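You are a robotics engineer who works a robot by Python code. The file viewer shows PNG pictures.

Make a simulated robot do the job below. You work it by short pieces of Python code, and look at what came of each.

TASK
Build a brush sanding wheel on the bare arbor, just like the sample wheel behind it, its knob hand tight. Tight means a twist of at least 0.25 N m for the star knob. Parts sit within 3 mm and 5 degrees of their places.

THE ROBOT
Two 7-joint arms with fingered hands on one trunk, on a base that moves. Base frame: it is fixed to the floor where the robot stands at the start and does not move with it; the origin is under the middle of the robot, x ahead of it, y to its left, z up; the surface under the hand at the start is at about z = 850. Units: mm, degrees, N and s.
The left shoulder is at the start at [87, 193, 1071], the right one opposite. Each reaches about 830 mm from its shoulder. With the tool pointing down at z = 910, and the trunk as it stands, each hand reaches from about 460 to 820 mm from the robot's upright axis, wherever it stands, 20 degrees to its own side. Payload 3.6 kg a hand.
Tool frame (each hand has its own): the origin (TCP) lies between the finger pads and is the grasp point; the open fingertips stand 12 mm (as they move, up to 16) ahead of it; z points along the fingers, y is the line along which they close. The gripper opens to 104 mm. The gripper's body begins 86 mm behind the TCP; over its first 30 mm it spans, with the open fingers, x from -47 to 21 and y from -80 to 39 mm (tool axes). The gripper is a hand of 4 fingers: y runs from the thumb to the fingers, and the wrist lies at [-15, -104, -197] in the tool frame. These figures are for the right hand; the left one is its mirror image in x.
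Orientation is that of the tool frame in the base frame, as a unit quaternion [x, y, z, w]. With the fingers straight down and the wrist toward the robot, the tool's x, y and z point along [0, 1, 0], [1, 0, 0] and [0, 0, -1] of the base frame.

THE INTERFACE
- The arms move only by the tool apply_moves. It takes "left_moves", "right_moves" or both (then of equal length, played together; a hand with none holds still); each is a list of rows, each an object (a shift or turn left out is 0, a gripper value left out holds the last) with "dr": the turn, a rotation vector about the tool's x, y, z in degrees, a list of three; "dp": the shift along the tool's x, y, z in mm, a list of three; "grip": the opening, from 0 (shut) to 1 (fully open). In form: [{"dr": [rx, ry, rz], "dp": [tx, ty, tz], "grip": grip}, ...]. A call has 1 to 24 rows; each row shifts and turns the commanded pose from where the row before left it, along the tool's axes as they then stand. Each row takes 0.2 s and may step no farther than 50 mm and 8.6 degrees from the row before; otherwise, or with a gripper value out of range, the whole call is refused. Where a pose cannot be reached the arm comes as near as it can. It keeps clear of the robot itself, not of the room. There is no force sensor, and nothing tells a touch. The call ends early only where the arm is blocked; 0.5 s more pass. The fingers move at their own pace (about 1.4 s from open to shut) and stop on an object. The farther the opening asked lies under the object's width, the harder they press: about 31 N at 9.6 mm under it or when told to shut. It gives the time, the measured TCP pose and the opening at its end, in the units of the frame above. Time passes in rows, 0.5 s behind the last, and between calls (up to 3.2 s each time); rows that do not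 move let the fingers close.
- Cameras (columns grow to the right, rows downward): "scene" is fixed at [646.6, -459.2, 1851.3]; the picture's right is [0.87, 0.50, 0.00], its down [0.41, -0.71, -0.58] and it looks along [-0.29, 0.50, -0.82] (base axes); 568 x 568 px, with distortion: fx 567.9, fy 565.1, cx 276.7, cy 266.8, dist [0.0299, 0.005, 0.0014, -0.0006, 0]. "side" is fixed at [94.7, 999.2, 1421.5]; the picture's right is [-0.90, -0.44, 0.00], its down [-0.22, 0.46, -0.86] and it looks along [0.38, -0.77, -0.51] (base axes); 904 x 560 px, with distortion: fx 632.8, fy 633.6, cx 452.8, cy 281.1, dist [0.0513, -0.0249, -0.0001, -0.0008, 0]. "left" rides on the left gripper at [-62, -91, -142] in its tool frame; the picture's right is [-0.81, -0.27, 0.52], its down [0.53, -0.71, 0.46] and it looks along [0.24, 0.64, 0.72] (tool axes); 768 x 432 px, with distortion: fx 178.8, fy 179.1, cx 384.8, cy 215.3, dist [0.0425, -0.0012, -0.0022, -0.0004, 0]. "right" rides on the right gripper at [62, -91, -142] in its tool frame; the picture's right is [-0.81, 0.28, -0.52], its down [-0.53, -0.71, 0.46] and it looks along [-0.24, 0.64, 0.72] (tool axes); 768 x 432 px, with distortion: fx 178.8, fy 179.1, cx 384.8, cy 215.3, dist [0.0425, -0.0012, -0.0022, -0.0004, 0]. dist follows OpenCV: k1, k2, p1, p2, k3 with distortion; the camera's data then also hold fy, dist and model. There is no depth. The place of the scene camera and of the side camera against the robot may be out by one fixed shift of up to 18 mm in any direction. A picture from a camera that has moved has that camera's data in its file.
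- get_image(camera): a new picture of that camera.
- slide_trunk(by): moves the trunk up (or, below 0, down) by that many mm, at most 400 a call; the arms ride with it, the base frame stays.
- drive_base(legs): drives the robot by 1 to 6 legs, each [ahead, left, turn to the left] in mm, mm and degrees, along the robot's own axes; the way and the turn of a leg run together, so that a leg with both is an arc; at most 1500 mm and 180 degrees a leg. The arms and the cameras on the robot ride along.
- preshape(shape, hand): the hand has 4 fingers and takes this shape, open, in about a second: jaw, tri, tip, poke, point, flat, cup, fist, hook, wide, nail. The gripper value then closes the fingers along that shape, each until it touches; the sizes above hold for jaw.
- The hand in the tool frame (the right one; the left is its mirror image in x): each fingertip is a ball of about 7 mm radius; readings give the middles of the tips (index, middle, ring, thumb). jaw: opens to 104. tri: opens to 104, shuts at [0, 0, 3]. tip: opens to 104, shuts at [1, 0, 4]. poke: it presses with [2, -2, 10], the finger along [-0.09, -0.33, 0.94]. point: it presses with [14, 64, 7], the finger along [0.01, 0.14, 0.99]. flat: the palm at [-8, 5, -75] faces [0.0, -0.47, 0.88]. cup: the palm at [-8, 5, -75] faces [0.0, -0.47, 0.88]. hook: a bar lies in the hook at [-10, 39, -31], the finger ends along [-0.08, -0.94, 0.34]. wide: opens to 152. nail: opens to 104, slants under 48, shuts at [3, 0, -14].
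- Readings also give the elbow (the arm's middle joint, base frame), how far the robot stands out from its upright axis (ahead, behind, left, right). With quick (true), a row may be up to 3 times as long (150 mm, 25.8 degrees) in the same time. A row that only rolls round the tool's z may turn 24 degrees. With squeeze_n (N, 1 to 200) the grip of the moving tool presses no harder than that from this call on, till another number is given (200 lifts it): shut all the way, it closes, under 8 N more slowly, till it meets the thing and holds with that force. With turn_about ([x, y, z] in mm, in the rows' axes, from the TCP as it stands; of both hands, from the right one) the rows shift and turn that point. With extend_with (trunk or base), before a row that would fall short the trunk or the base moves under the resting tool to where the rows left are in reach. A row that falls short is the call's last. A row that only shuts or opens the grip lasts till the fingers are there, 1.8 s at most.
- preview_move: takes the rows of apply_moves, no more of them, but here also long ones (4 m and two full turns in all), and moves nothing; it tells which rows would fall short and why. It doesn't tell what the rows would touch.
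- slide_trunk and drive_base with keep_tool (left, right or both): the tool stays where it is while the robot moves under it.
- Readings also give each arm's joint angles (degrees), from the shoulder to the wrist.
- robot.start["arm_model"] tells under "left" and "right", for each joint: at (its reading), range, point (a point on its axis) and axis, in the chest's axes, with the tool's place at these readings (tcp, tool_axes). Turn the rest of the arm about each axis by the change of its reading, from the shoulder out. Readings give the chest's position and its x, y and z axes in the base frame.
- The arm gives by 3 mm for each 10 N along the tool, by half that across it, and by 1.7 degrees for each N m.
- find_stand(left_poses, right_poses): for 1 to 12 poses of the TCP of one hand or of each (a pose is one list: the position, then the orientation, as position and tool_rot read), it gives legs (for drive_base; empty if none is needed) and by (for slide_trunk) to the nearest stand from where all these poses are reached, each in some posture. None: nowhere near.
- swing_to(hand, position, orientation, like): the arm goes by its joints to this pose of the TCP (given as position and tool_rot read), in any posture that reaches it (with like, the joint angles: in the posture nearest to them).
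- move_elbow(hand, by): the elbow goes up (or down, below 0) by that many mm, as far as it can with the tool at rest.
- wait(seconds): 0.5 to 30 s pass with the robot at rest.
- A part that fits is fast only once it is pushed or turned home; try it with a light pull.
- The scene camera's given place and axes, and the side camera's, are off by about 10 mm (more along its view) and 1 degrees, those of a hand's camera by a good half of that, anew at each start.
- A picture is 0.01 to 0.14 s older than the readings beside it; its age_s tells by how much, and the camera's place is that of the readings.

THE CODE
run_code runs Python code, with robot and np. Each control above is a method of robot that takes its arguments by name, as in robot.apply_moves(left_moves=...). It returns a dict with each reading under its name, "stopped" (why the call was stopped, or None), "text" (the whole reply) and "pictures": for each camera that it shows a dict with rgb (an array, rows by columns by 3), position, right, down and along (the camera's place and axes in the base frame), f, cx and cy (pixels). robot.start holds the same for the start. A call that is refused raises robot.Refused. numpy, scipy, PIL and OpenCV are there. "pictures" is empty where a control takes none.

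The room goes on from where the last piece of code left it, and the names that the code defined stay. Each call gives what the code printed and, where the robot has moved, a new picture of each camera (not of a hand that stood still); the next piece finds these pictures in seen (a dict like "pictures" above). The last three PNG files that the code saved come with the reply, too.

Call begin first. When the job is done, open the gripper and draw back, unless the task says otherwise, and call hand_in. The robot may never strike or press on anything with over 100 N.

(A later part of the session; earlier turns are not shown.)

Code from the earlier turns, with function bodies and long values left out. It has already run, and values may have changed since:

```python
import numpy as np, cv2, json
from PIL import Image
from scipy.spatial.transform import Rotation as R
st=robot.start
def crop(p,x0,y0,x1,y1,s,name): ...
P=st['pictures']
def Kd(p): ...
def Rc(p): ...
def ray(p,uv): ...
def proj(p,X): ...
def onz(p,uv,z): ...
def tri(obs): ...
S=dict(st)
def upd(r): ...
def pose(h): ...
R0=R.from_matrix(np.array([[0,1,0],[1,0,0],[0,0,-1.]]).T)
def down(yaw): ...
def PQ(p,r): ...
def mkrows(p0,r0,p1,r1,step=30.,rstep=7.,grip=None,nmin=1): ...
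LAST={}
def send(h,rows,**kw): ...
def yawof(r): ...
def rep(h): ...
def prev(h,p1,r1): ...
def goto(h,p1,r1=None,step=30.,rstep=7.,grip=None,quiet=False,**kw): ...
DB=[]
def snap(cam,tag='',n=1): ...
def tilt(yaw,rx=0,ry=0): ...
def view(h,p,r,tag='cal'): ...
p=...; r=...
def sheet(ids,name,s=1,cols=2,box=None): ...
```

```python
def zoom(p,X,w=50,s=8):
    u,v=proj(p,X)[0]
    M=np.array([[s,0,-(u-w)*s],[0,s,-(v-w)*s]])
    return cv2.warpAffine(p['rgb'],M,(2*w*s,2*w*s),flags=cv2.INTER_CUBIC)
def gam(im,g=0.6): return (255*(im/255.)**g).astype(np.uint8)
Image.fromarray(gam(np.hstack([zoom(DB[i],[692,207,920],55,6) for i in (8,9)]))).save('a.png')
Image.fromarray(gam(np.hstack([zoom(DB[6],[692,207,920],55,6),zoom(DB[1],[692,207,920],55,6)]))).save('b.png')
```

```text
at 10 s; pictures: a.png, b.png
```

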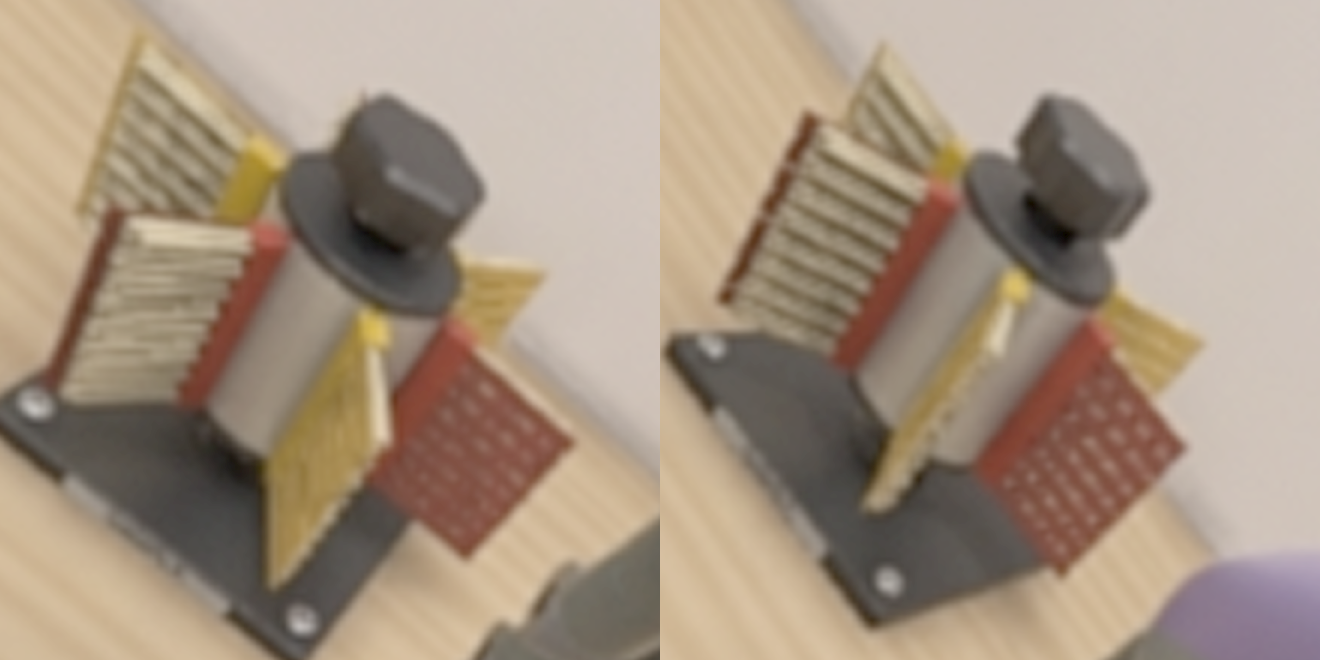

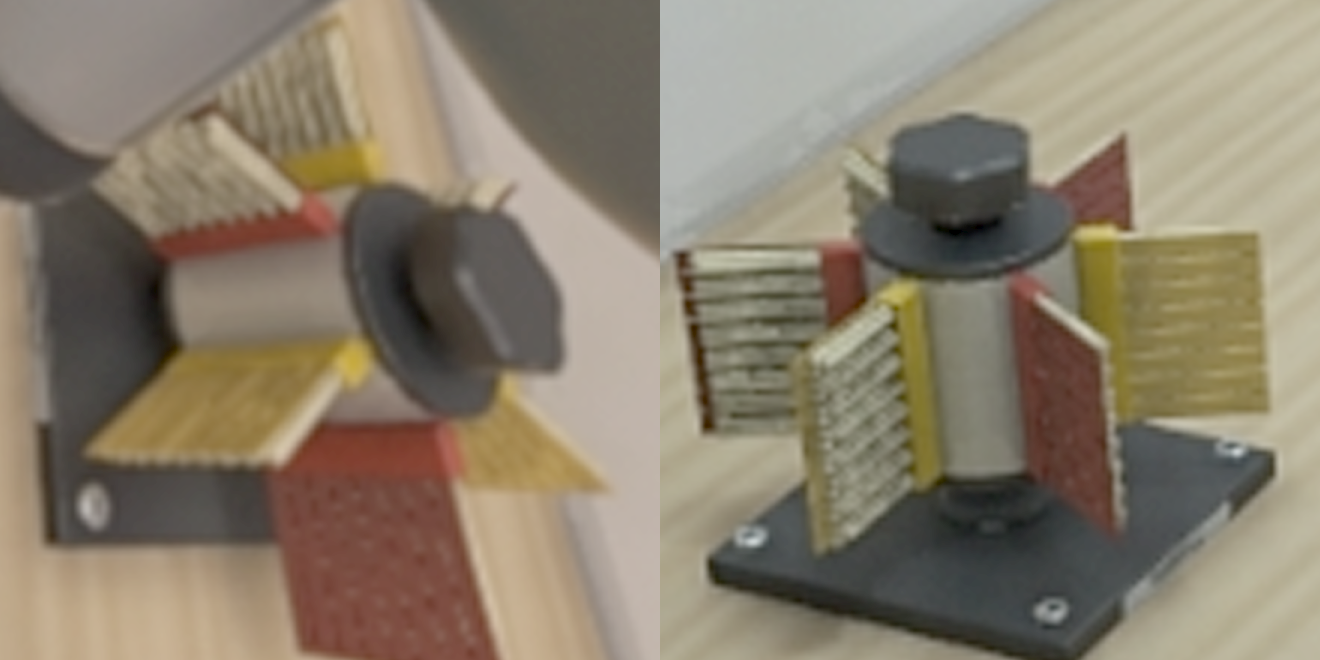

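```python
from scipy.optimize import least_squares
AM=st['arm_model']
def fk(h,q,chest=None):
    m=AM[h]; Rm=np.eye(3); t=np.zeros(3); pts=[]
    for i in range(7):
        a=np.array(m['axis'][i]);a/=np.linalg.norm(a);pt=np.array(m['point'][i])
        pts.append(Rm@pt+t)
        Ri=cv2.Rodrigues(a*np.radians(q[i]-m['at'][i]))[0]
        t=t+Rm@(pt-Ri@pt); Rm=Rm@Ri
    tcp=Rm@np.array(m['tcp'])+t; ax=Rm@np.array(m['tool_axes']).T
    if chest is None: chest=(np.array(S['chest position']),np.array(S['chest axes']).T)
    c,A=chest
    return A@tcp+c,A@ax,[A@p+c for p in pts]
for d in DB[4:]:
    s=d['S']; p,a,pts=fk('right',s['right_joint angles'],(np.array(s['chest position']),np.array(s['chest axes']).T))
    print(p-s['right_position'],(R.from_matrix(a)*R.from_quat(s['right_tool_rot']).inv()).as_rotvec(degrees=True),pts[3]-s['right_elbow'],s['chest position'],s['robot x, y, heading'],s['chest axes'][0],s['left_position'])
```

```text
[ 0.39  0.28 -0.03] [-0.02  0.12  0.12] [1.15 2.52 0.33] [70.8, -0.1, 1081.3] [0.7, 1.1, 0.0] [0.8262, 0.0, -0.5634] [347.7, 391.0, 1220.1]
[ 0.73 -0.03  1.27] [ 0.12  0.01 -0.08] [ 1.24 -0.79  3.28] [70.8, -0.1, 1081.3] [0.7, 1.1, 0.0] [0.8262, 0.0, -0.5634] [347.7, 391.0, 1220.0]
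[ 0.66 -0.07  0.71] [ 0.06  0.09 -0.16] [-0.78 -0.41  2.21] [69.6, -0.1, 1084.0] [0.7, 1.1, 0.0] [0.8271, 0.0, -0.5621] [347.9, 391.0, 1220.0]
[-0.67 -0.14  1.03] [ 0.06 -0.08  0.  ] [-1.26  0.84  2.3 ] [68.7, 0.2, 1086.6] [0.7, 1.1, 0.0] [0.8291, 0.0, -0.5591] [347.8, 391.0, 1220.1]
[-1.78  0.56 -0.65] [-0.14  0.11  0.02] [-0.61  0.31  1.43] [68.7, 0.1, 1086.6] [0.7, 1.1, 0.0] [0.8292, 0.0, -0.559] [347.7, 391.0, 1220.1]
[-0.23  0.68 -0.7 ] [ 0.1   0.08 -0.01] [-0.55 -2.19  0.49] [68.6, -0.1, 1086.6] [0.7, 1.1, 0.0] [0.8292, 0.0001, -0.559] [347.6, 390.7, 1220.3]
[-0.83 -0.74  0.43] [0.   0.1  0.06] [ 2.7   1.56 -0.86] [68.3, -0.7, 1088.7] [0.7, 1.1, 0.0] [0.8302, 0.0, -0.5574] [347.8, 390.8, 1220.0]
at 10 s; pictures: none, as the robot has not moved
```

```python
CMD={}
def meas(h):
    p,r=pose(h); pf,a,_=fk(h,S[h+'_joint angles'])
    return (p+pf)/2,R.from_quat([r.as_quat(),R.from_matrix(a).as_quat()]).mean()
def rebase(h,g=1.):
    p,r=meas(h)
    if h not in CMD or g>=1: CMD[h]=(p,r); return
    p0,r0=CMD[h]
    CMD[h]=(p0+g*(p-p0),R.from_rotvec(g*(r*r0.inv()).as_rotvec())*r0)
rebase('left');rebase('right')
def resid(h):
    p,r=meas(h);p0,r0=CMD[h]; return p-p0,(r*r0.inv()).as_rotvec(degrees=True)
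def rep(h):
    p,r=CMD[h]; y=r.apply([0,1,0]); dp,dr=resid(h)
    print(h[0].upper(),'t',S['t'],'cmd',p,'yaw %.1f'%np.degrees(np.arctan2(y[1],y[0])),'res',dp,dr,'gap',S[h+'_finger_gap'],'j',S[h+'_joint angles'])
def prev(h,p1,r1):
    p0,r0=CMD[h]
    return robot.preview_move(**{h+'_moves':mkrows(p0,r0,p1,r1,step=50,rstep=8.5)[:24]})['text']
def goto(h,p1,r1=None,step=30.,rstep=7.,grip=None,quiet=False,gain=0.2,**kw):
    p0,r0=CMD[h]
    if r1 is None: r1=r0
    r=send(h,mkrows(p0,r0,p1,r1,step,rstep,grip),**kw)
    CMD[h]=(np.array(p1,float),r1)
    if not quiet: rep(h)
    dp,dr=resid(h)
    if r.get('stopped') or 'short' in r['text']:
        print(r['text'][:500]); rebase(h)
    elif gain: rebase(h,gain)
    return r
def ik(h,p,r,q0,chest=None,w=0.02,qref=None):
    rng=np.array(AM[h]['range']); q0=np.clip(q0,rng[:,0]+1e-3,rng[:,1]-1e-3)
    if qref is None: qref=q0
    def f(q):
        pp,a,_=fk(h,q,chest)
        return np.r_[pp-p,3*(R.from_matrix(a)*r.inv()).as_rotvec(degrees=True),w*(q-qref)]
    s=least_squares(f,q0,bounds=(rng[:,0],rng[:,1]))
    return s.x,np.linalg.norm(s.fun[:6])
def chest_at(x,y,dz=0): return (np.array([69+x,y,1085.+dz]),np.array([[0.829,0,-0.559],[0,1,0],[0.559,0,0.829]]).T)
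for by in (0,100):
  for tgt in ([456,-258,890],[413,34,870],[444,250,900],[444,250,1020]):
    for yaw in (0,30,60,90):
        q,e=ik('right',np.array(tgt),down(yaw),np.array([110,30,-70,100,85,-60,30.]),chest_at(0,by))
        print(by,tgt,yaw,np.round(q),round(e,1),fk('right',q,chest_at(0,by))[2][3])
```

```text
0 [456, -258, 890] 0 [108.  80. -69. 136.  60. -75.  59.] 0.0 [ 167.51 -494.73 1060.62]
0 [456, -258, 890] 30 [108.  84. -70. 128.  81. -58.  16.] 0.0 [ 144.96 -500.17 1067.01]
0 [456, -258, 890] 60 [105.  80. -66. 116. 106. -63. -29.] 0.0 [ 164.81 -495.35 1058.55]
0 [456, -258, 890] 90 [ 99.  70. -57. 102. 116. -82. -59.] 0.0 [ 210.74 -477.   1033.59]
0 [413, 34, 870] 0 [ 113.   17.  -82.  130.   48. -111.  101.] 0.0 [ 387.43 -255.04 1017.87]
0 [413, 34, 870] 30 [111.  28. -79. 133.  49. -90.  70.] 0.0 [ 368.23 -312.72 1011.94]
0 [413, 34, 870] 60 [111.  35. -78. 128.  65. -69.  33.] 0.0 [ 351.73 -348.44 1018.79]
0 [413, 34, 870] 90 [109.  34. -74. 117.  88. -66. -10.] 0.0 [ 352.46 -344.07 1010.73]
0 [444, 250, 900] 0 [126. -21. -87.  80.  55. -98.  98.] 0.0 [ 365.78  -52.99 1085.9 ]
0 [444, 250, 900] 30 [123. -11. -85.  89.  54. -83.  71.] 0.0 [ 385.58 -102.39 1070.96]
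0 [444, 250, 900] 60 [121.  -5. -83.  89.  66. -67.  37.] 0.0 [ 393.29 -135.   1061.91]
0 [444, 250, 900] 90 [117.  -6. -77.  78.  86. -65.  -9.] 0.0 [ 391.28 -130.83 1044.24]
0 [444, 250, 1020] 0 [ 144.  -22.  -81.   73.   70. -100.   91.] 0.0 [ 346.54  -51.07 1173.9 ]
0 [444, 250, 1020] 30 [140. -12. -78.  83.  70. -85.  66.] 0.0 [ 371.86  -98.64 1159.62]
0 [444, 250, 1020] 60 [135.  -7. -75.  82.  80. -73.  32.] 0.0 [ 384.75 -125.74 1138.41]
0 [444, 250, 1020] 90 [129. -10. -68.  71.  94. -75.  -9.] 0.0 [ 386.46 -114.31 1112.4 ]
100 [456, -258, 890] 0 [109.  94. -73. 127.  70. -61.  39.] 0.0 [  94.51 -405.72 1080.45]
100 [456, -258, 890] 30 [109.  94. -73. 116.  97. -55.  -9.] 0.0 [  95.79 -405.7  1079.79]
100 [456, -258, 890] 60 [106.  87. -69. 102. 117. -68. -50.] 0.0 [ 131.7  -402.49 1070.03]
100 [456, -258, 890] 90 [100.  75. -57.  89. 120. -91. -76.] 0.0 [ 185.75 -388.17 1046.04]
100 [413, 34, 870] 0 [ 108.   38.  -76.  142.   48. -107.   93.] 0.0 [ 340.69 -262.85 1009.89]
100 [413, 34, 870] 30 [106.  50. -73. 142.  54. -81.  59.] 0.0 [ 299.14 -314.27 1015.42]
100 [413, 34, 870] 60 [108.  56. -73. 134.  75. -63.  18.] 0.0 [ 279.08 -334.31 1025.96]
100 [413, 34, 870] 90 [104.  51. -67. 122.  97. -68. -24.] 0.0 [ 292.03 -319.35 1009.63]
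100 [444, 250, 900] 0 [ 123.   -3.  -85.  104.   54. -105.  100.] 0.0 [ 395.57  -47.55 1069.25]
100 [444, 250, 900] 30 [120.   6. -82. 110.  53. -87.  71.] 0.0 [ 398.21  -99.07 1054.76]
100 [444, 250, 900] 60 [119.  13. -80. 107.  66. -69.  36.] 0.0 [ 395.27 -133.31 1049.76]
100 [444, 250, 900] 90 [115.  12. -75.  96.  88. -67.  -8.] 0.0 [ 394.11 -129.28 1033.75]
100 [444, 250, 1020] 0 [ 142.   -3.  -79.   98.   72. -103.   97.] 0.0 [ 378.99  -48.48 1174.34]
100 [444, 250, 1020] 30 [137.   6. -76. 104.  72. -88.  68.] 0.0 [ 389.    -95.74 1151.74]
100 [444, 250, 1020] 60 [132.  11. -72. 101.  82. -76.  33.] 0.0 [ 392.71 -122.9  1127.63]
100 [444, 250, 1020] 90 [126.   8. -66.  90.  97. -77.  -7.] 0.0 [ 397.37 -110.94 1098.13]
at 10 s; pictures: none, as the robot has not moved
```

```python
goto('right',[480,-100,1150],down(45))
q,e=ik('right',np.array([480,-100,1150]),down(45),np.array([135,40,-70,110,85,-75,30.]));print(q,e)
try:
    r=upd(robot.swing_to(hand='right',position=[480,-100,1150],orientation=[float(x) for x in down(45).as_quat()],like=[float(x) for x in q]))
    print(r['text'])
    CMD['right']=(np.array([480,-100,1150.]),down(45)); rep('right')
except robot.Refused as ex: print(ex)
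```

```text
R t 11.9 cmd [ 480. -100. 1150.] yaw 45.0 res [1.26 0.15 1.92] [-0.14  0.39  0.11] gap 103.8 j [150.6, 43.9, -70.7, 98.4, -74.0, 87.4, -162.2]
[144.91  42.53 -62.93  99.47 101.97 -91.39  19.57] 0.005590711838385897
t: 17.2
left_position: [347.8, 390.9, 1220.1]
left_tool_rot: [0.707, 0.707, 0.0, 0.0]
left_finger_gap: 103.7
left_shape: jaw
left_fingertips: [[-6.2, 58.2, 2.6], [11.6, 58.8, 3.8], [27.6, 60.1, -0.6], [1.0, -58.6, 1.8]]
left_joint angles: [62.7, 118.9, 18.1, 98.6, 119.5, -93.0, 16.3]
left_elbow: [36.6, 462.3, 1221.0]
right_position: [480.3, -99.6, 1149.6]
right_tool_rot: [0.383, 0.924, 0.0, 0.0]
right_finger_gap: 103.9
right_shape: jaw
right_fingertips: [[6.8, 57.5, 2.8], [-10.6, 59.0, 3.6], [-27.7, 59.4, 0.3], [0.9, -59.0, 2.2]]
right_joint angles: [146.3, 43.6, -65.1, 99.8, 103.1, -90.0, 19.2]
right_elbow: [307.2, -387.2, 1171.7]
trunk travel left (down, up): [-300.0, 236.0]
robot x, y, heading: [0.7, 1.1, 0.0]
stands out: [555.0, 284.0, 534.0, 464.0]
chest position: [70.3, 0.8, 1080.3]
chest axes: [[0.826, 0.0, -0.5637], [0.0, 1.0, 0.0001], [0.5637, 0.0, 0.826]]
R t 17.2 cmd [ 480. -100. 1150.] yaw 45.0 res [ 0.43  0.37 -0.43] [ 0.04 -0.02 -0.07] gap 103.9 j [146.3, 43.6, -65.1, 99.8, 103.1, -90.0, 19.2]
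at 17 s; pictures: scene, right, side
```

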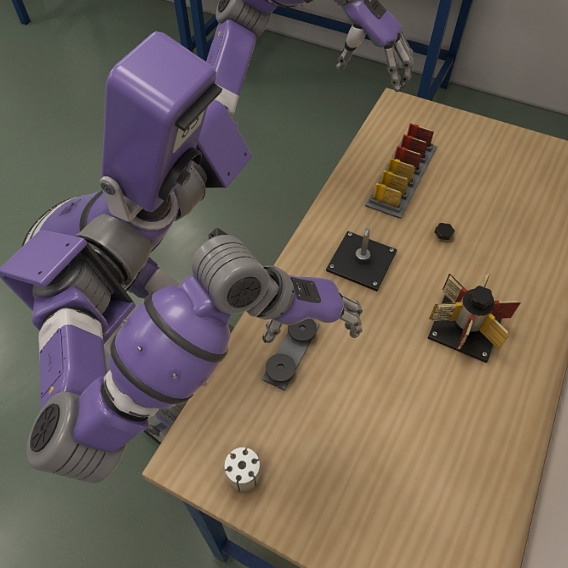

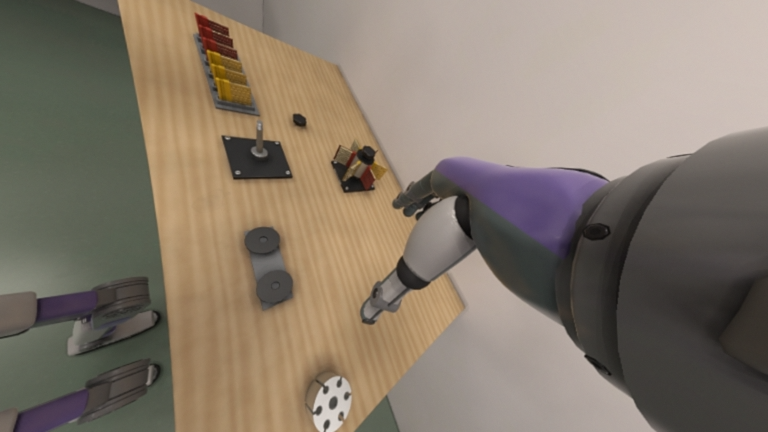

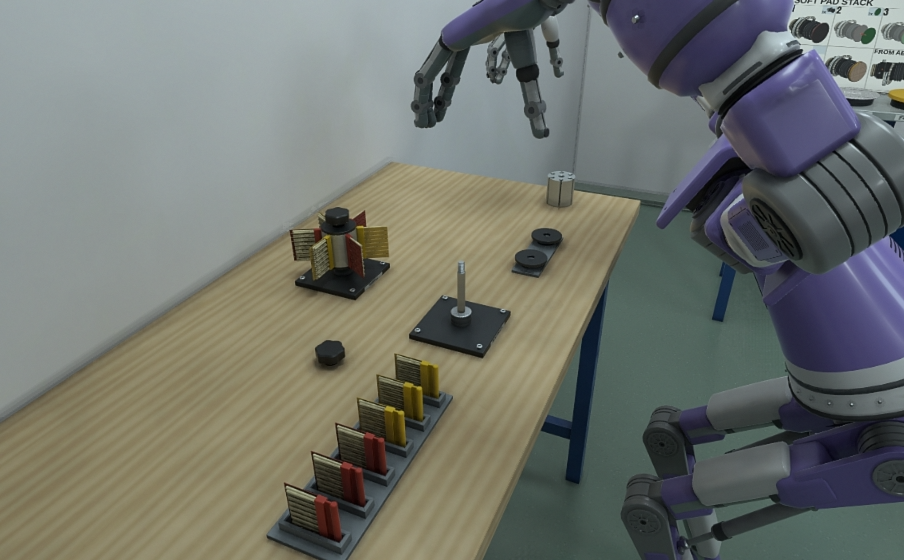

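```python
_snap=snap
def snap(cam,tag='',n=1):
    p=_snap(cam,tag,n); p['cmd']={k:(v[0].copy(),v[1]) for k,v in CMD.items()}; return p
def view(h,p,r,tag='cal'):
    t=prev(h,p,r)
    if not t.startswith('every row'):
        print('skip',p,t[:300]); return None
    goto(h,p,r,gain=0)
    q=snap(h,tag,2)
    pp,rr=CMD[h]
    print('  id',q['id'],'cam in cmd tool',rr.inv().apply(q['position']-pp),(rr.inv()*R.from_matrix(Rc(q))).as_rotvec(degrees=True))
    return q
n0=len(DB)
for p,r in [([490,-260,980],down(45)),([490,-260,960],down(90)),([500,-270,960],down(10)),([460,-80,960],down(100)),([440,50,950],down(110)),([460,170,1010],down(125)),([500,250,1010],down(100)),([500,250,1010],down(20)),([500,170,1000],tilt(60,20,0)),([520,150,1000],tilt(60,0,20))]:
    view('right',p,r)
sheet(range(n0,len(DB)),'a.png',1,4,(150,0,550,432))
```

```text
R t 19.3 cmd [ 490. -260.  980.] yaw 45.0 res [-0.45 -1.46  1.1 ] [ 0.08 -0.18  0.07] gap 103.9 j [120.0, 74.9, -64.3, 111.3, 101.8, -73.5, -7.5]
  id 11 cam in cmd tool [  62.15  -92.84 -142.5 ] [-33.48  48.38 142.37]
R t 21.2 cmd [ 490. -260.  960.] yaw 90.0 res [ 0.89 -0.37  0.62] [0.16 0.03 0.28] gap 103.9 j [118.9, 63.8, -66.2, 91.2, 120.7, -90.3, -58.1]
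  id 12 cam in cmd tool [  61.4  -91.4 -141.2] [-33.32  48.47 142.23]
R t 23.9 cmd [ 500. -270.  960.] yaw 10.0 res [-1.    0.21  0.11] [ 0.31 -0.04 -0.39] gap 103.9 j [118.0, 75.4, -66.3, 122.2, 76.0, -76.0, 37.8]
  id 13 cam in cmd tool [  64.15  -89.72 -142.3 ] [-33.35  48.53 142.85]
R t 27.0 cmd [460. -80. 960.] yaw 100.0 res [-0.77  1.13  0.7 ] [ 0.09 -0.22 -0.2 ] gap 103.9 j [118.4, 45.4, -66.5, 104.7, 114.5, -80.9, -39.0]
  id 14 cam in cmd tool [  63.89  -88.25 -141.5 ] [-33.72  48.08 142.55]
R t 28.5 cmd [440.  50. 950.] yaw 110.0 res [-1.68 -0.56 -0.32] [-0.22  0.15 -0.09] gap 103.9 j [120.3, 24.6, -70.8, 98.6, 110.6, -77.8, -35.5]
  id 15 cam in cmd tool [  62.6   -90.12 -143.1 ] [-33.24  48.07 142.64]
R t 30.0 cmd [ 460.  170. 1010.] yaw 125.0 res [ 0.02 -1.05 -1.03] [0.12 0.13 0.2 ] gap 103.9 j [130.3, -3.8, -71.3, 61.2, 118.0, -88.3, -54.8]
  id 16 cam in cmd tool [  61.35  -91.45 -139.7 ] [-33.4   48.5  142.28]
R t 31.3 cmd [ 500.  250. 1010.] yaw 100.0 res [ 1.2  -1.14 -1.01] [ 0.16 -0.08 -0.25] gap 103.9 j [140.9, -15.3, -86.7, 43.4, 125.5, -71.8, -41.2]
  id 17 cam in cmd tool [  61.26  -91.76 -140.8 ] [-33.7   48.46 142.51]
R t 34.1 cmd [ 500.  250. 1010.] yaw 20.0 res [ 0.31 -0.83 -0.03] [-0.26 -0.06  0.04] gap 103.9 j [149.8, -15.1, -91.4, 69.6, 81.5, -76.1, 68.5]
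  id 18 cam in cmd tool [  62.58  -90.66 -142.5 ] [-33.57  48.18 142.35]
R t 35.9 cmd [ 500.  170. 1000.] yaw 60.0 res [-0.49 -2.24  2.24] [-0.02  0.03  0.08] gap 103.9 j [140.9, -7.9, -82.1, 60.8, 98.5, -85.9, 10.8]
  id 19 cam in cmd tool [  62.47  -92.67 -144.09] [-33.31  48.2  142.44]
R t 37.4 cmd [ 520.  150. 1000.] yaw 60.0 res [-0.67 -0.45  0.21] [ 0.19 -0.03 -0.05] gap 103.9 j [132.0, 10.9, -78.1, 75.4, 107.2, -65.1, 11.2]
  id 20 cam in cmd tool [  62.93  -91.   -141.83] [-33.11  48.58 142.51]
at 37 s; pictures: scene, right, side, a.png
```

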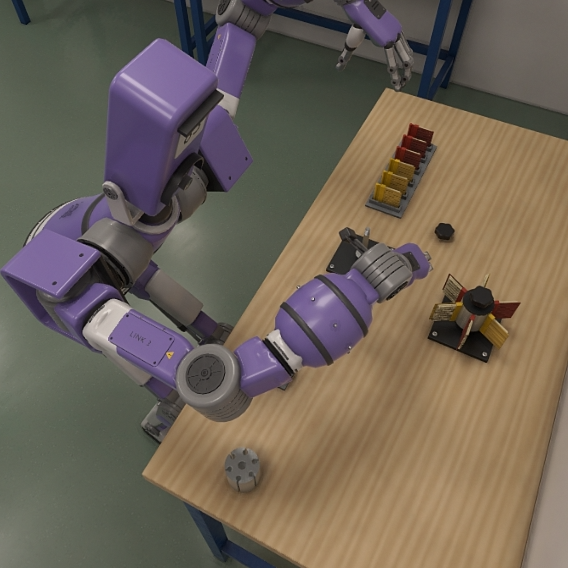

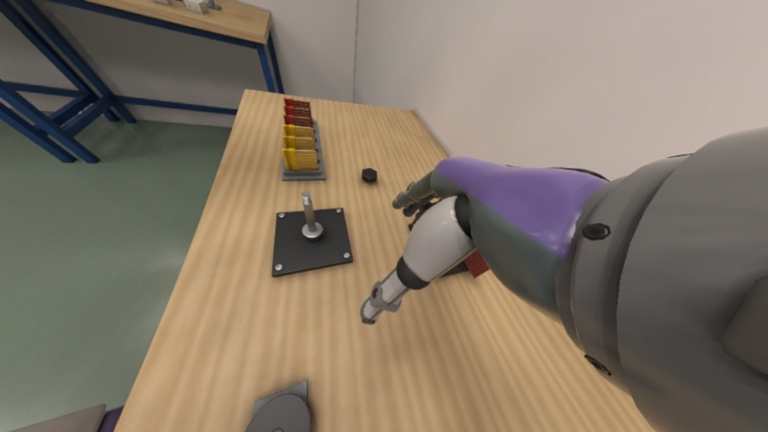

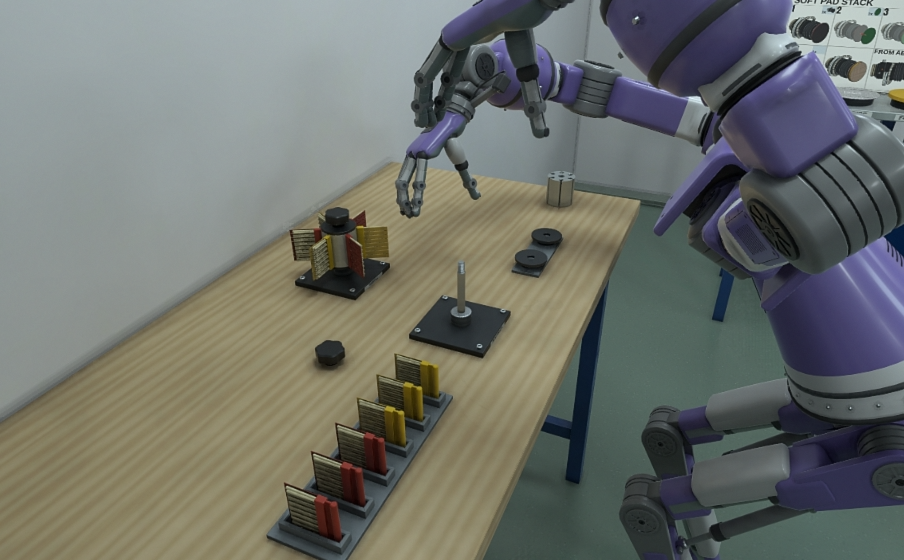

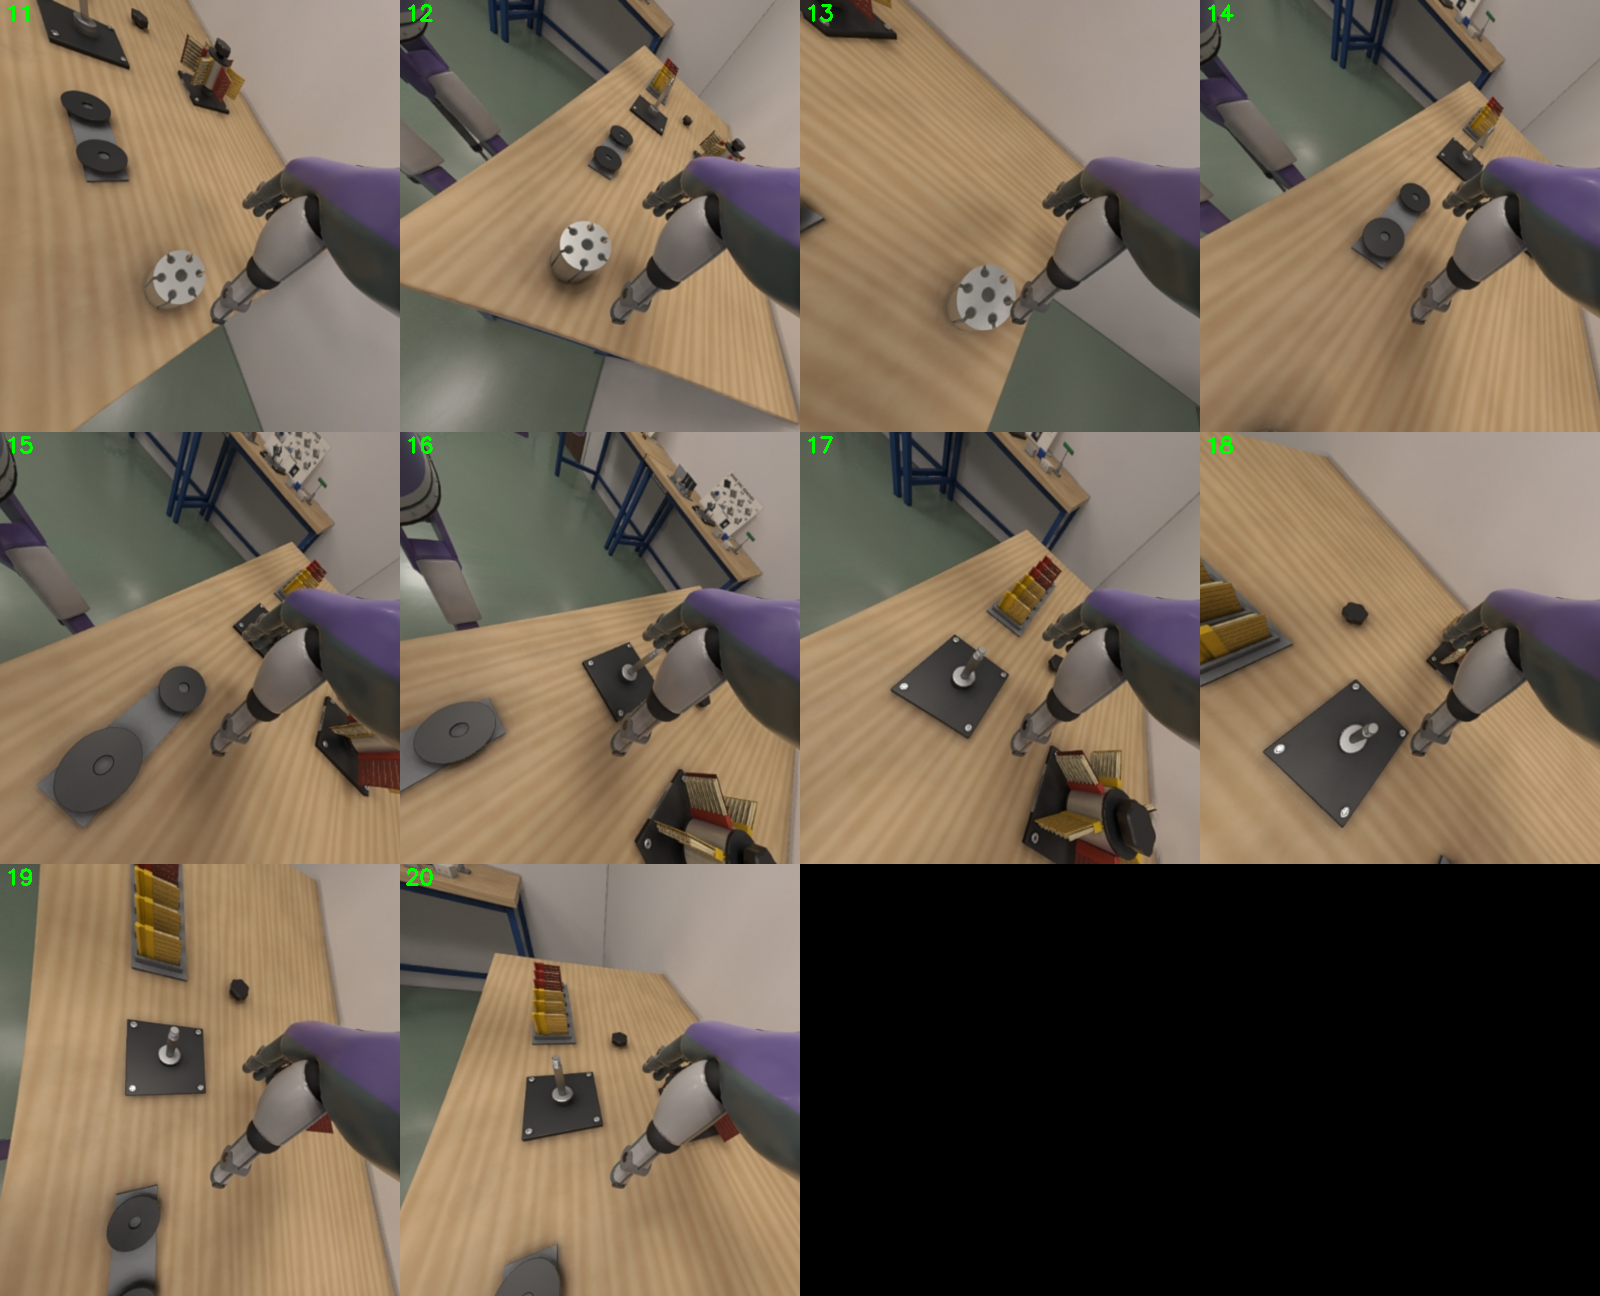

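```python
goto('right',[560,30,1020],tilt(30,-20,0),gain=0)
for p,r in [([680,40,1000],tilt(10,-45,0)),([700,60,935],tilt(10,-45,0))]:
    q=view('right',p,r)
if q is not None: Image.fromarray(gam(zoom(q,[692,207,915],110,5))).save('a.png')
```

```text
R t 39.3 cmd [ 560.   30. 1020.] yaw 30.0 res [-0.37 -0.04  0.13] [ 0.02 -0.14 -0.12] gap 103.9 j [140.9, 34.1, -89.0, 114.4, 57.9, -60.5, 63.1]
R t 40.7 cmd [ 680.   40. 1000.] yaw 10.0 res [-0.86  0.9   1.27] [-0.13 -0.01 -0.06] gap 103.9 j [125.3, 22.8, -92.8, 101.1, 8.3, -68.2, 89.4]
  id 21 cam in cmd tool [  64.65  -90.36 -143.11] [-33.44  48.01 142.41]
R t 41.6 cmd [700.  60. 935.] yaw 10.0 res [-0.01 -0.5  -0.88] [-0.14  0.04 -0.05] gap 103.9 j [117.7, 17.7, -95.4, 91.8, -0.7, -64.2, 93.9]
  id 22 cam in cmd tool [  62.66  -90.67 -142.29] [-33.34  48.05 142.47]
at 42 s; pictures: scene, right, side, a.png
```

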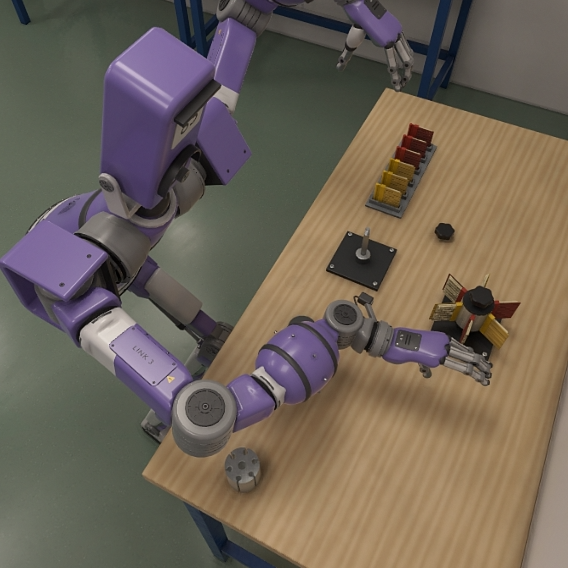

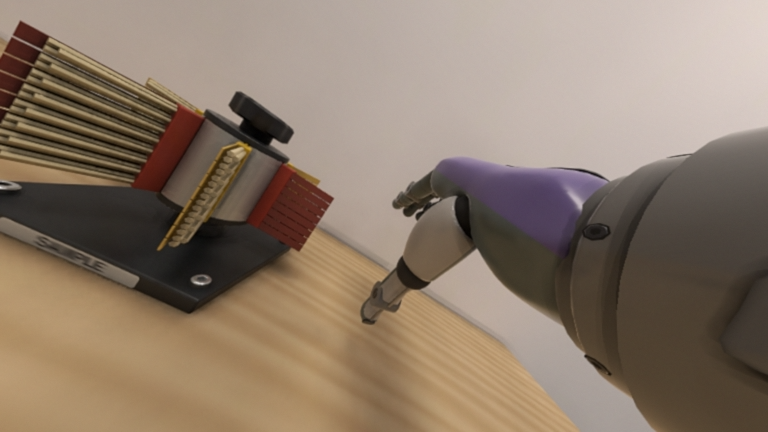

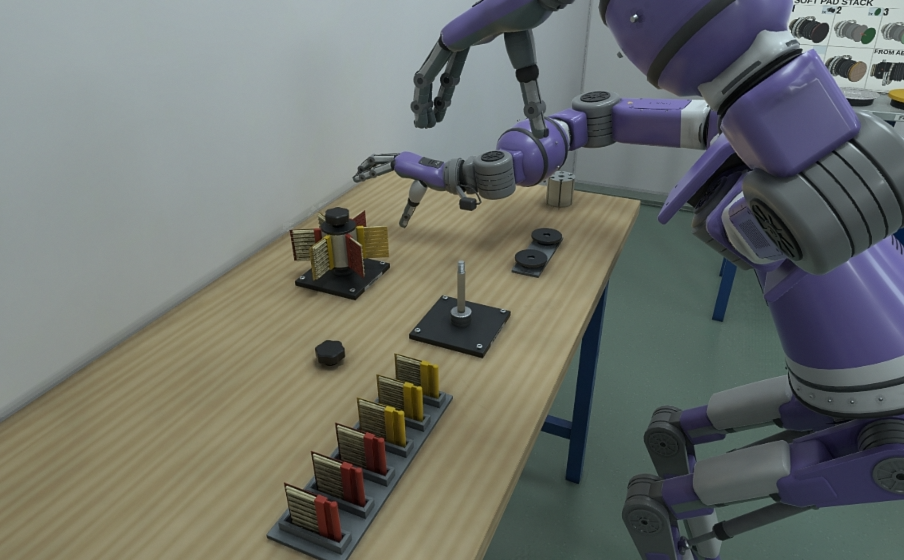

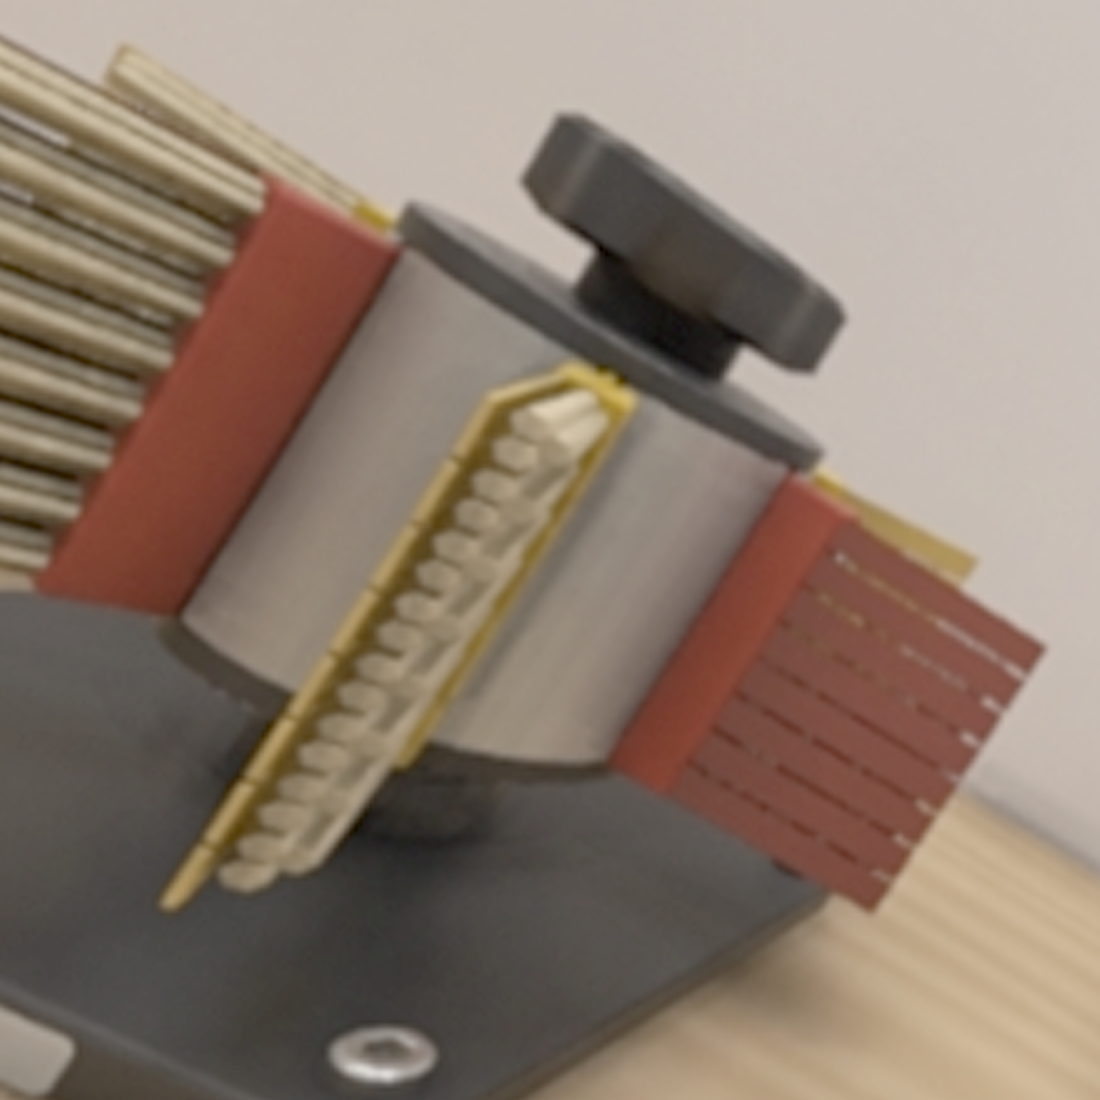

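```python
goto('right',[660,30,1010],tilt(10,-45,0),gain=0)
goto('right',[480,0,1030],down(45),gain=0)
snap('scene','ref',4);snap('side','ref',4)
# first estimate of screw positions
obs={'A0':[(5,(191,293)),(7,(160,214))],'A1':[(5,(257,266)),(7,(243,202))],'A2':[(7,(221,148)),(8,(99,171))],'A3':[(5,(172,226)),(7,(138,143))]}
SX={}
for k,o in obs.items():
    X,e=tri([(DB[i],(u+100,v)) for i,(u,v) in o]); SX[k]=X; print(k,X,e)
```

```text
R t 42.9 cmd [ 660.   30. 1010.] yaw 10.0 res [-0.6   0.09 -0.18] [-0.04  0.06  0.11] gap 103.9 j [126.0, 25.8, -91.9, 107.1, 9.3, -71.2, 88.8]
R t 45.2 cmd [ 480.    0. 1030.] yaw 45.0 res [-0.86  1.04  1.56] [ 0.24 -0.05 -0.21] gap 103.9 j [145.0, 36.9, -84.8, 113.3, 91.3, -68.5, 36.7]
A0 [392.4  206.26 872.69] [0.2, 0.2]
A1 [488.77 209.76 875.69] [1.3, 1.3]
A2 [482.97 300.92 879.96] [0.6, 0.6]
A3 [388.28 304.08 870.4 ] [0.5, 0.5]
at 45 s; pictures: scene, right, side
```

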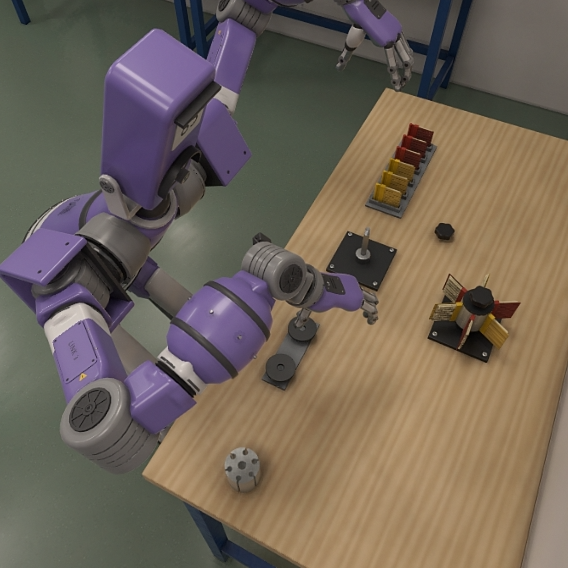

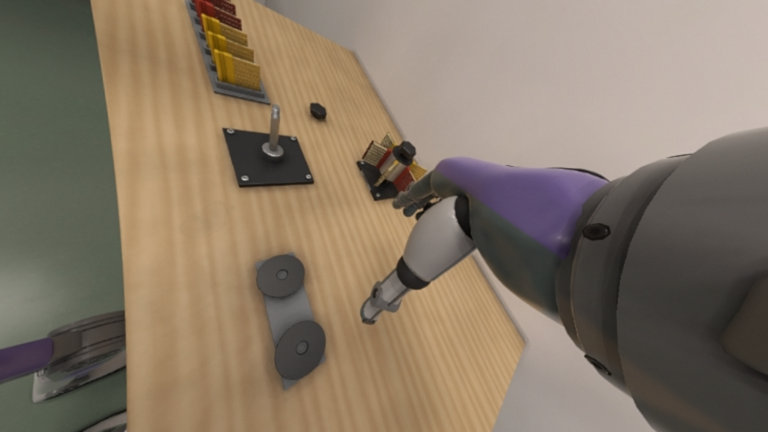

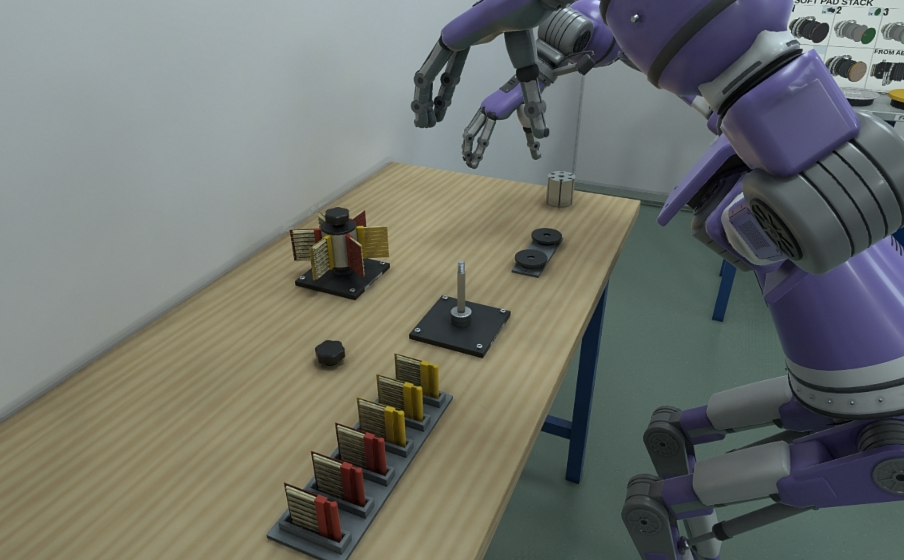

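```python
def rect(p,c,half=20,res=0.1,ax=None,interp=cv2.INTER_CUBIC):
    # top view: picture right = +x, picture up = +y
    n=int(round(2*half/res)); g=(np.arange(n)-(n-1)/2)*res
    U,V=np.meshgrid(g,-g)
    a,b=(np.array([1.,0,0]),np.array([0,1.,0])) if ax is None else ax
    X=np.array(c,float)+U[...,None]*a+V[...,None]*b
    uv=fproj(p,X.reshape(-1,3)).reshape(n,n,2).astype(np.float32)
    return cv2.remap(p['rgb'],uv[...,0],uv[...,1],interp),g
def fproj(p,X):
    X=np.atleast_2d(np.array(X,float)); Xc=(X-p['position'])@Rc(p)
    z=np.maximum(Xc[:,2],1e-3)
    x=Xc[:,0]/z;y=Xc[:,1]/z;r2=x*x+y*y;k1,k2,p1,p2,k3=p['dist']
    r2c=np.minimum(r2,12)
    f=1+k1*r2c+k2*r2c*r2c
    return np.c_[p['f']*(x*f+2*p1*x*y+p2*(r2+2*x*x))+p['cx'],p['fy']*(y*f+p1*(r2+2*y*y)+2*p2*x*y)+p['cy']]
def findscrew(p,X,search=9):
    im,g=rect(p,X,half=20,res=0.25); gr=im.astype(np.float32).min(2)   # min channel: wood is darker
    col=im.astype(np.float32).max(2)-gr
    sc=gr-1.0*col
    U,V=np.meshgrid(g,-g); rr=np.hypot(U,V)
    kg=np.arange(-32,33)*.25;kr=np.hypot(*np.meshgrid(kg,kg))
    k=(kr<4.5)/(kr<4.5).sum()-((kr>5.5)&(kr<7.5))/((kr>5.5)&(kr<7.5)).sum()
    f=cv2.filter2D(sc,-1,k.astype(np.float32)); f2=np.where(rr<search,f,-99)
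    i,j=np.unravel_index(f2.argmax(),f.shape); c=np.array([U[i,j],V[i,j]]); score=f[i,j]
    for it in range(4):
        d=np.hypot(U-c[0],V-c[1]); bg=np.median(gr[(d>6)&(d<7.5)]); hi=np.percentile(gr[d<4.5],50)
        w=np.clip((gr-bg)/max(hi-bg,1)-.15,0,.6)*(d<6.5)
        if w.sum()<=0: return None,0,im
        c=np.array([(w*U).sum(),(w*V).sum()])/w.sum()
    Xn=np.array(X)+[c[0],c[1],0]
    im=im.copy();cv2.circle(im,(int(80+c[0]*4),int(80-c[1]*4)),2,(255,0,0),-1)
    return fproj(p,Xn)[0],score,im
for k in SX: SX[k][2]=873
def inview(p,X,m=8):
    Xc=(np.array(X)-p['position'])@Rc(p)
    if Xc[2]<20 or np.hypot(Xc[0],Xc[1])/Xc[2]>2.6: return False
    u,v=fproj(p,X)[0]; H,W=p['rgb'].shape[:2]; return m<u<W-m and m<v<H-m
OBS={}
rows=[]
for p in DB:
    if p['cam']!='right': continue
    row=[]
    for k in ['A0','A1','A2','A3']:
        im=np.zeros((160,160,3),np.uint8)
        if inview(p,SX[k]):
            uv,s,im=findscrew(p,SX[k],12)
            if s>25: OBS[(p['id'],k)]=uv
            cv2.putText(im,'%d %s %d'%(p['id'],k,s),(3,14),0,.5,(0,255,0),1)
        row.append(cv2.resize(im,(120,120)))
    rows.append(np.hstack(row))
while len(rows)%3: rows.append(rows[0]*0)
Image.fromarray(np.vstack([np.hstack(rows[i:i+3]) for i in range(0,len(rows),3)])).save('a.png')
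```

```text
at 45 s; pictures: a.png
```

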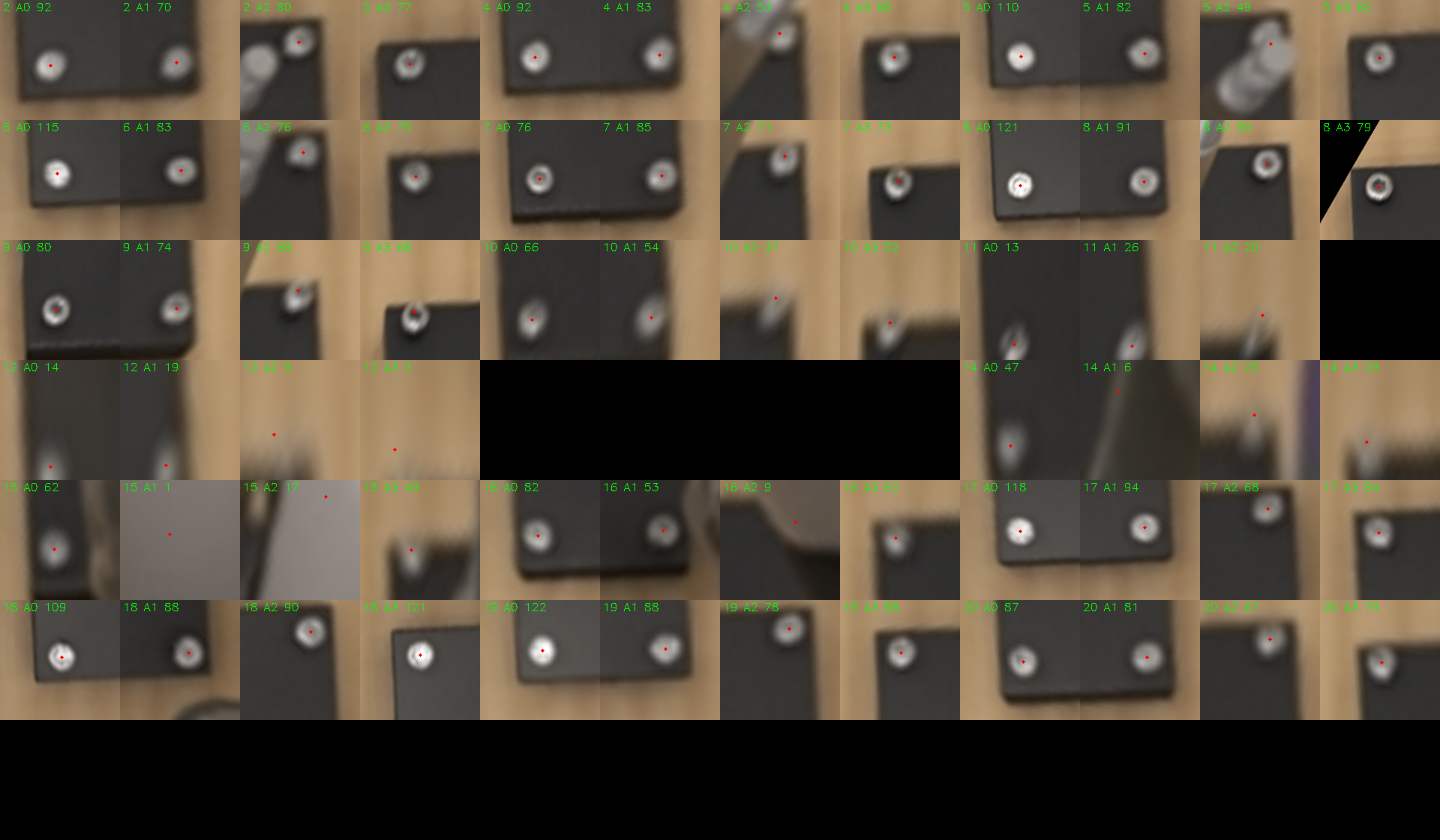

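```python
def findscrew(p,X,search=9):
    im,g=rect(p,X,half=20,res=0.25); f32=im.astype(np.float32)
    gr=f32[...,2]-0.8*(f32[...,0]-f32[...,2])
    U,V=np.meshgrid(g,-g); rr=np.hypot(U,V)
    kg=np.arange(-32,33)*.25;kr=np.hypot(*np.meshgrid(kg,kg))
    k=(kr<4.5)/(kr<4.5).sum()-((kr>5.5)&(kr<7.5))/((kr>5.5)&(kr<7.5)).sum()
    f=cv2.filter2D(gr,-1,k.astype(np.float32)); f2=np.where(rr<search,f,-99)
    i,j=np.unravel_index(f2.argmax(),f.shape); c=np.array([U[i,j],V[i,j]]); score=f[i,j]
    for it in range(5):
        d=np.hypot(U-c[0],V-c[1]); bg=np.median(gr[(d>6)&(d<7.5)]); hi=np.percentile(gr[d<4.5],50)
        w=np.clip((gr-bg)/max(hi-bg,1)-.2,0,.45); w[d<2.8]=.45; w*=(d<7)
        if w.sum()<=0: return None,0,im
        c=np.array([(w*U).sum(),(w*V).sum()])/w.sum()
    Xn=np.array(X)+[c[0],c[1],0]
    im=im.copy();cv2.circle(im,(int(80+c[0]*4),int(80-c[1]*4)),2,(255,0,0),-1)
    return fproj(p,Xn)[0],score,im
NOM={'right':(np.array([62,-91,-142.]),R.from_matrix(Rc({'right':[-.81,.28,-.52],'down':[-.53,-.71,.46],'along':[-.24,.64,.72]}))),
     'left':(np.array([-62,-91,-142.]),R.from_matrix(Rc({'right':[-.81,-.27,.52],'down':[.53,-.71,.46],'along':[.24,.64,.72]})))}
def toolread(s,h):
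    pf,a,_=fk(h,s[h+'_joint angles'],(np.array(s['chest position']),np.array(s['chest axes']).T))
    return np.array(s[h+'_position']),R.from_quat(s[h+'_tool_rot']),pf,R.from_matrix(a)
# nominal mount from the average of reported camera poses
L=[];Q=[]
for p in DB:
    if p['cam']=='right':
        a,b,c,d=toolread(p['S'],'right'); L.append(b.inv().apply(p['position']-a));Q.append((b.inv()*R.from_matrix(Rc(p))).as_quat())
print(np.mean(L,0),np.std(L,0),(R.from_quat(Q).mean()*NOM['right'][1].inv()).as_rotvec(degrees=True),(R.from_quat(Q)*R.from_quat(Q).mean().inv()).as_rotvec(degrees=True).std(0))
NOM['right']=(np.mean(L,0),R.from_quat(Q).mean())
def toolprior(p,h=None):
    h=h or p['cam']
    a,b,c,d=toolread(p['S'],h); ps=[a,c]; rs=[b,d]
    if p['cam']==h:
        rr=R.from_matrix(Rc(p))*NOM[h][1].inv(); rs.append(rr); ps.append(p['position']-rr.apply(NOM[h][0]))
    return np.mean(ps,0),R.from_quat([x.as_quat() for x in rs]).mean()
for p in DB:
    if p['cam']=='right':
        tp=toolprior(p); 
        if 'cmd' in p: print(p['id'],tp[0]-p['cmd']['right'][0],(tp[1]*p['cmd']['right'][1].inv()).as_rotvec(degrees=True))
SX={'A0':np.array([390,203,866.]),'A1':np.array([492,206,866.]),'A2':np.array([488,310,866.]),'A3':np.array([386,307,866.])}
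bad={(4,'A2'),(5,'A2')}
def detect(views,keys,camf,search=12,thr=50):
    rows=[]
    for p in views:
        row=[];pc=camf(p)
        for k in keys:
            im=np.zeros((160,160,3),np.uint8);OBS.pop((p['id'],k),None)
            if inview(pc,SX[k]):
                uv,s,im=findscrew(pc,SX[k],search)
                if s>thr and (p['id'],k) not in bad: OBS[(p['id'],k)]=uv
                cv2.putText(im,'%d %s %d'%(p['id'],k,s),(3,14),0,.5,(0,255,0) if (p['id'],k) in OBS else (255,0,0),1)
            row.append(cv2.resize(im,(120,120)))
        rows.append(np.hstack(row))
    while len(rows)%3: rows.append(rows[0]*0)
    Image.fromarray(np.vstack([np.hstack(rows[i:i+3]) for i in range(0,len(rows),3)])).save('a.png')
detect([p for p in DB if p['cam']=='right'],list(SX),lambda p:p)
```

```text
[  62.6   -90.11 -142.06] [0.76 0.68 0.86] [ 0.06 -0.07  0.15] [0.09 0.1  0.06]
11 [-0.73 -1.68  0.96] [ 0.06 -0.17  0.07]
12 [ 0.89 -0.48  0.21] [0.15 0.01 0.27]
13 [-0.62  0.68  0.16] [ 0.28 -0.06 -0.37]
14 [-0.75  1.22  0.33] [ 0.05 -0.23 -0.19]
15 [-1.09 -0.55  0.01] [-0.21  0.11 -0.08]
16 [ 0.45 -0.69 -1.37] [0.13 0.11 0.19]
17 [ 1.51 -1.09 -0.93] [ 0.18 -0.09 -0.21]
18 [ 0.08 -0.75  0.19] [-0.24 -0.06  0.04]
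19 [-0.63 -2.02  2.4 ] [-0.03  0.04  0.08]
20 [-0.81 -0.25  0.19] [ 0.21  0.02 -0.03]
21 [-1.03  1.13  0.93] [-0.15  0.04 -0.06]
22 [-0.23 -0.36 -0.8 ] [-0.13  0.08 -0.03]
at 45 s; pictures: a.png
```

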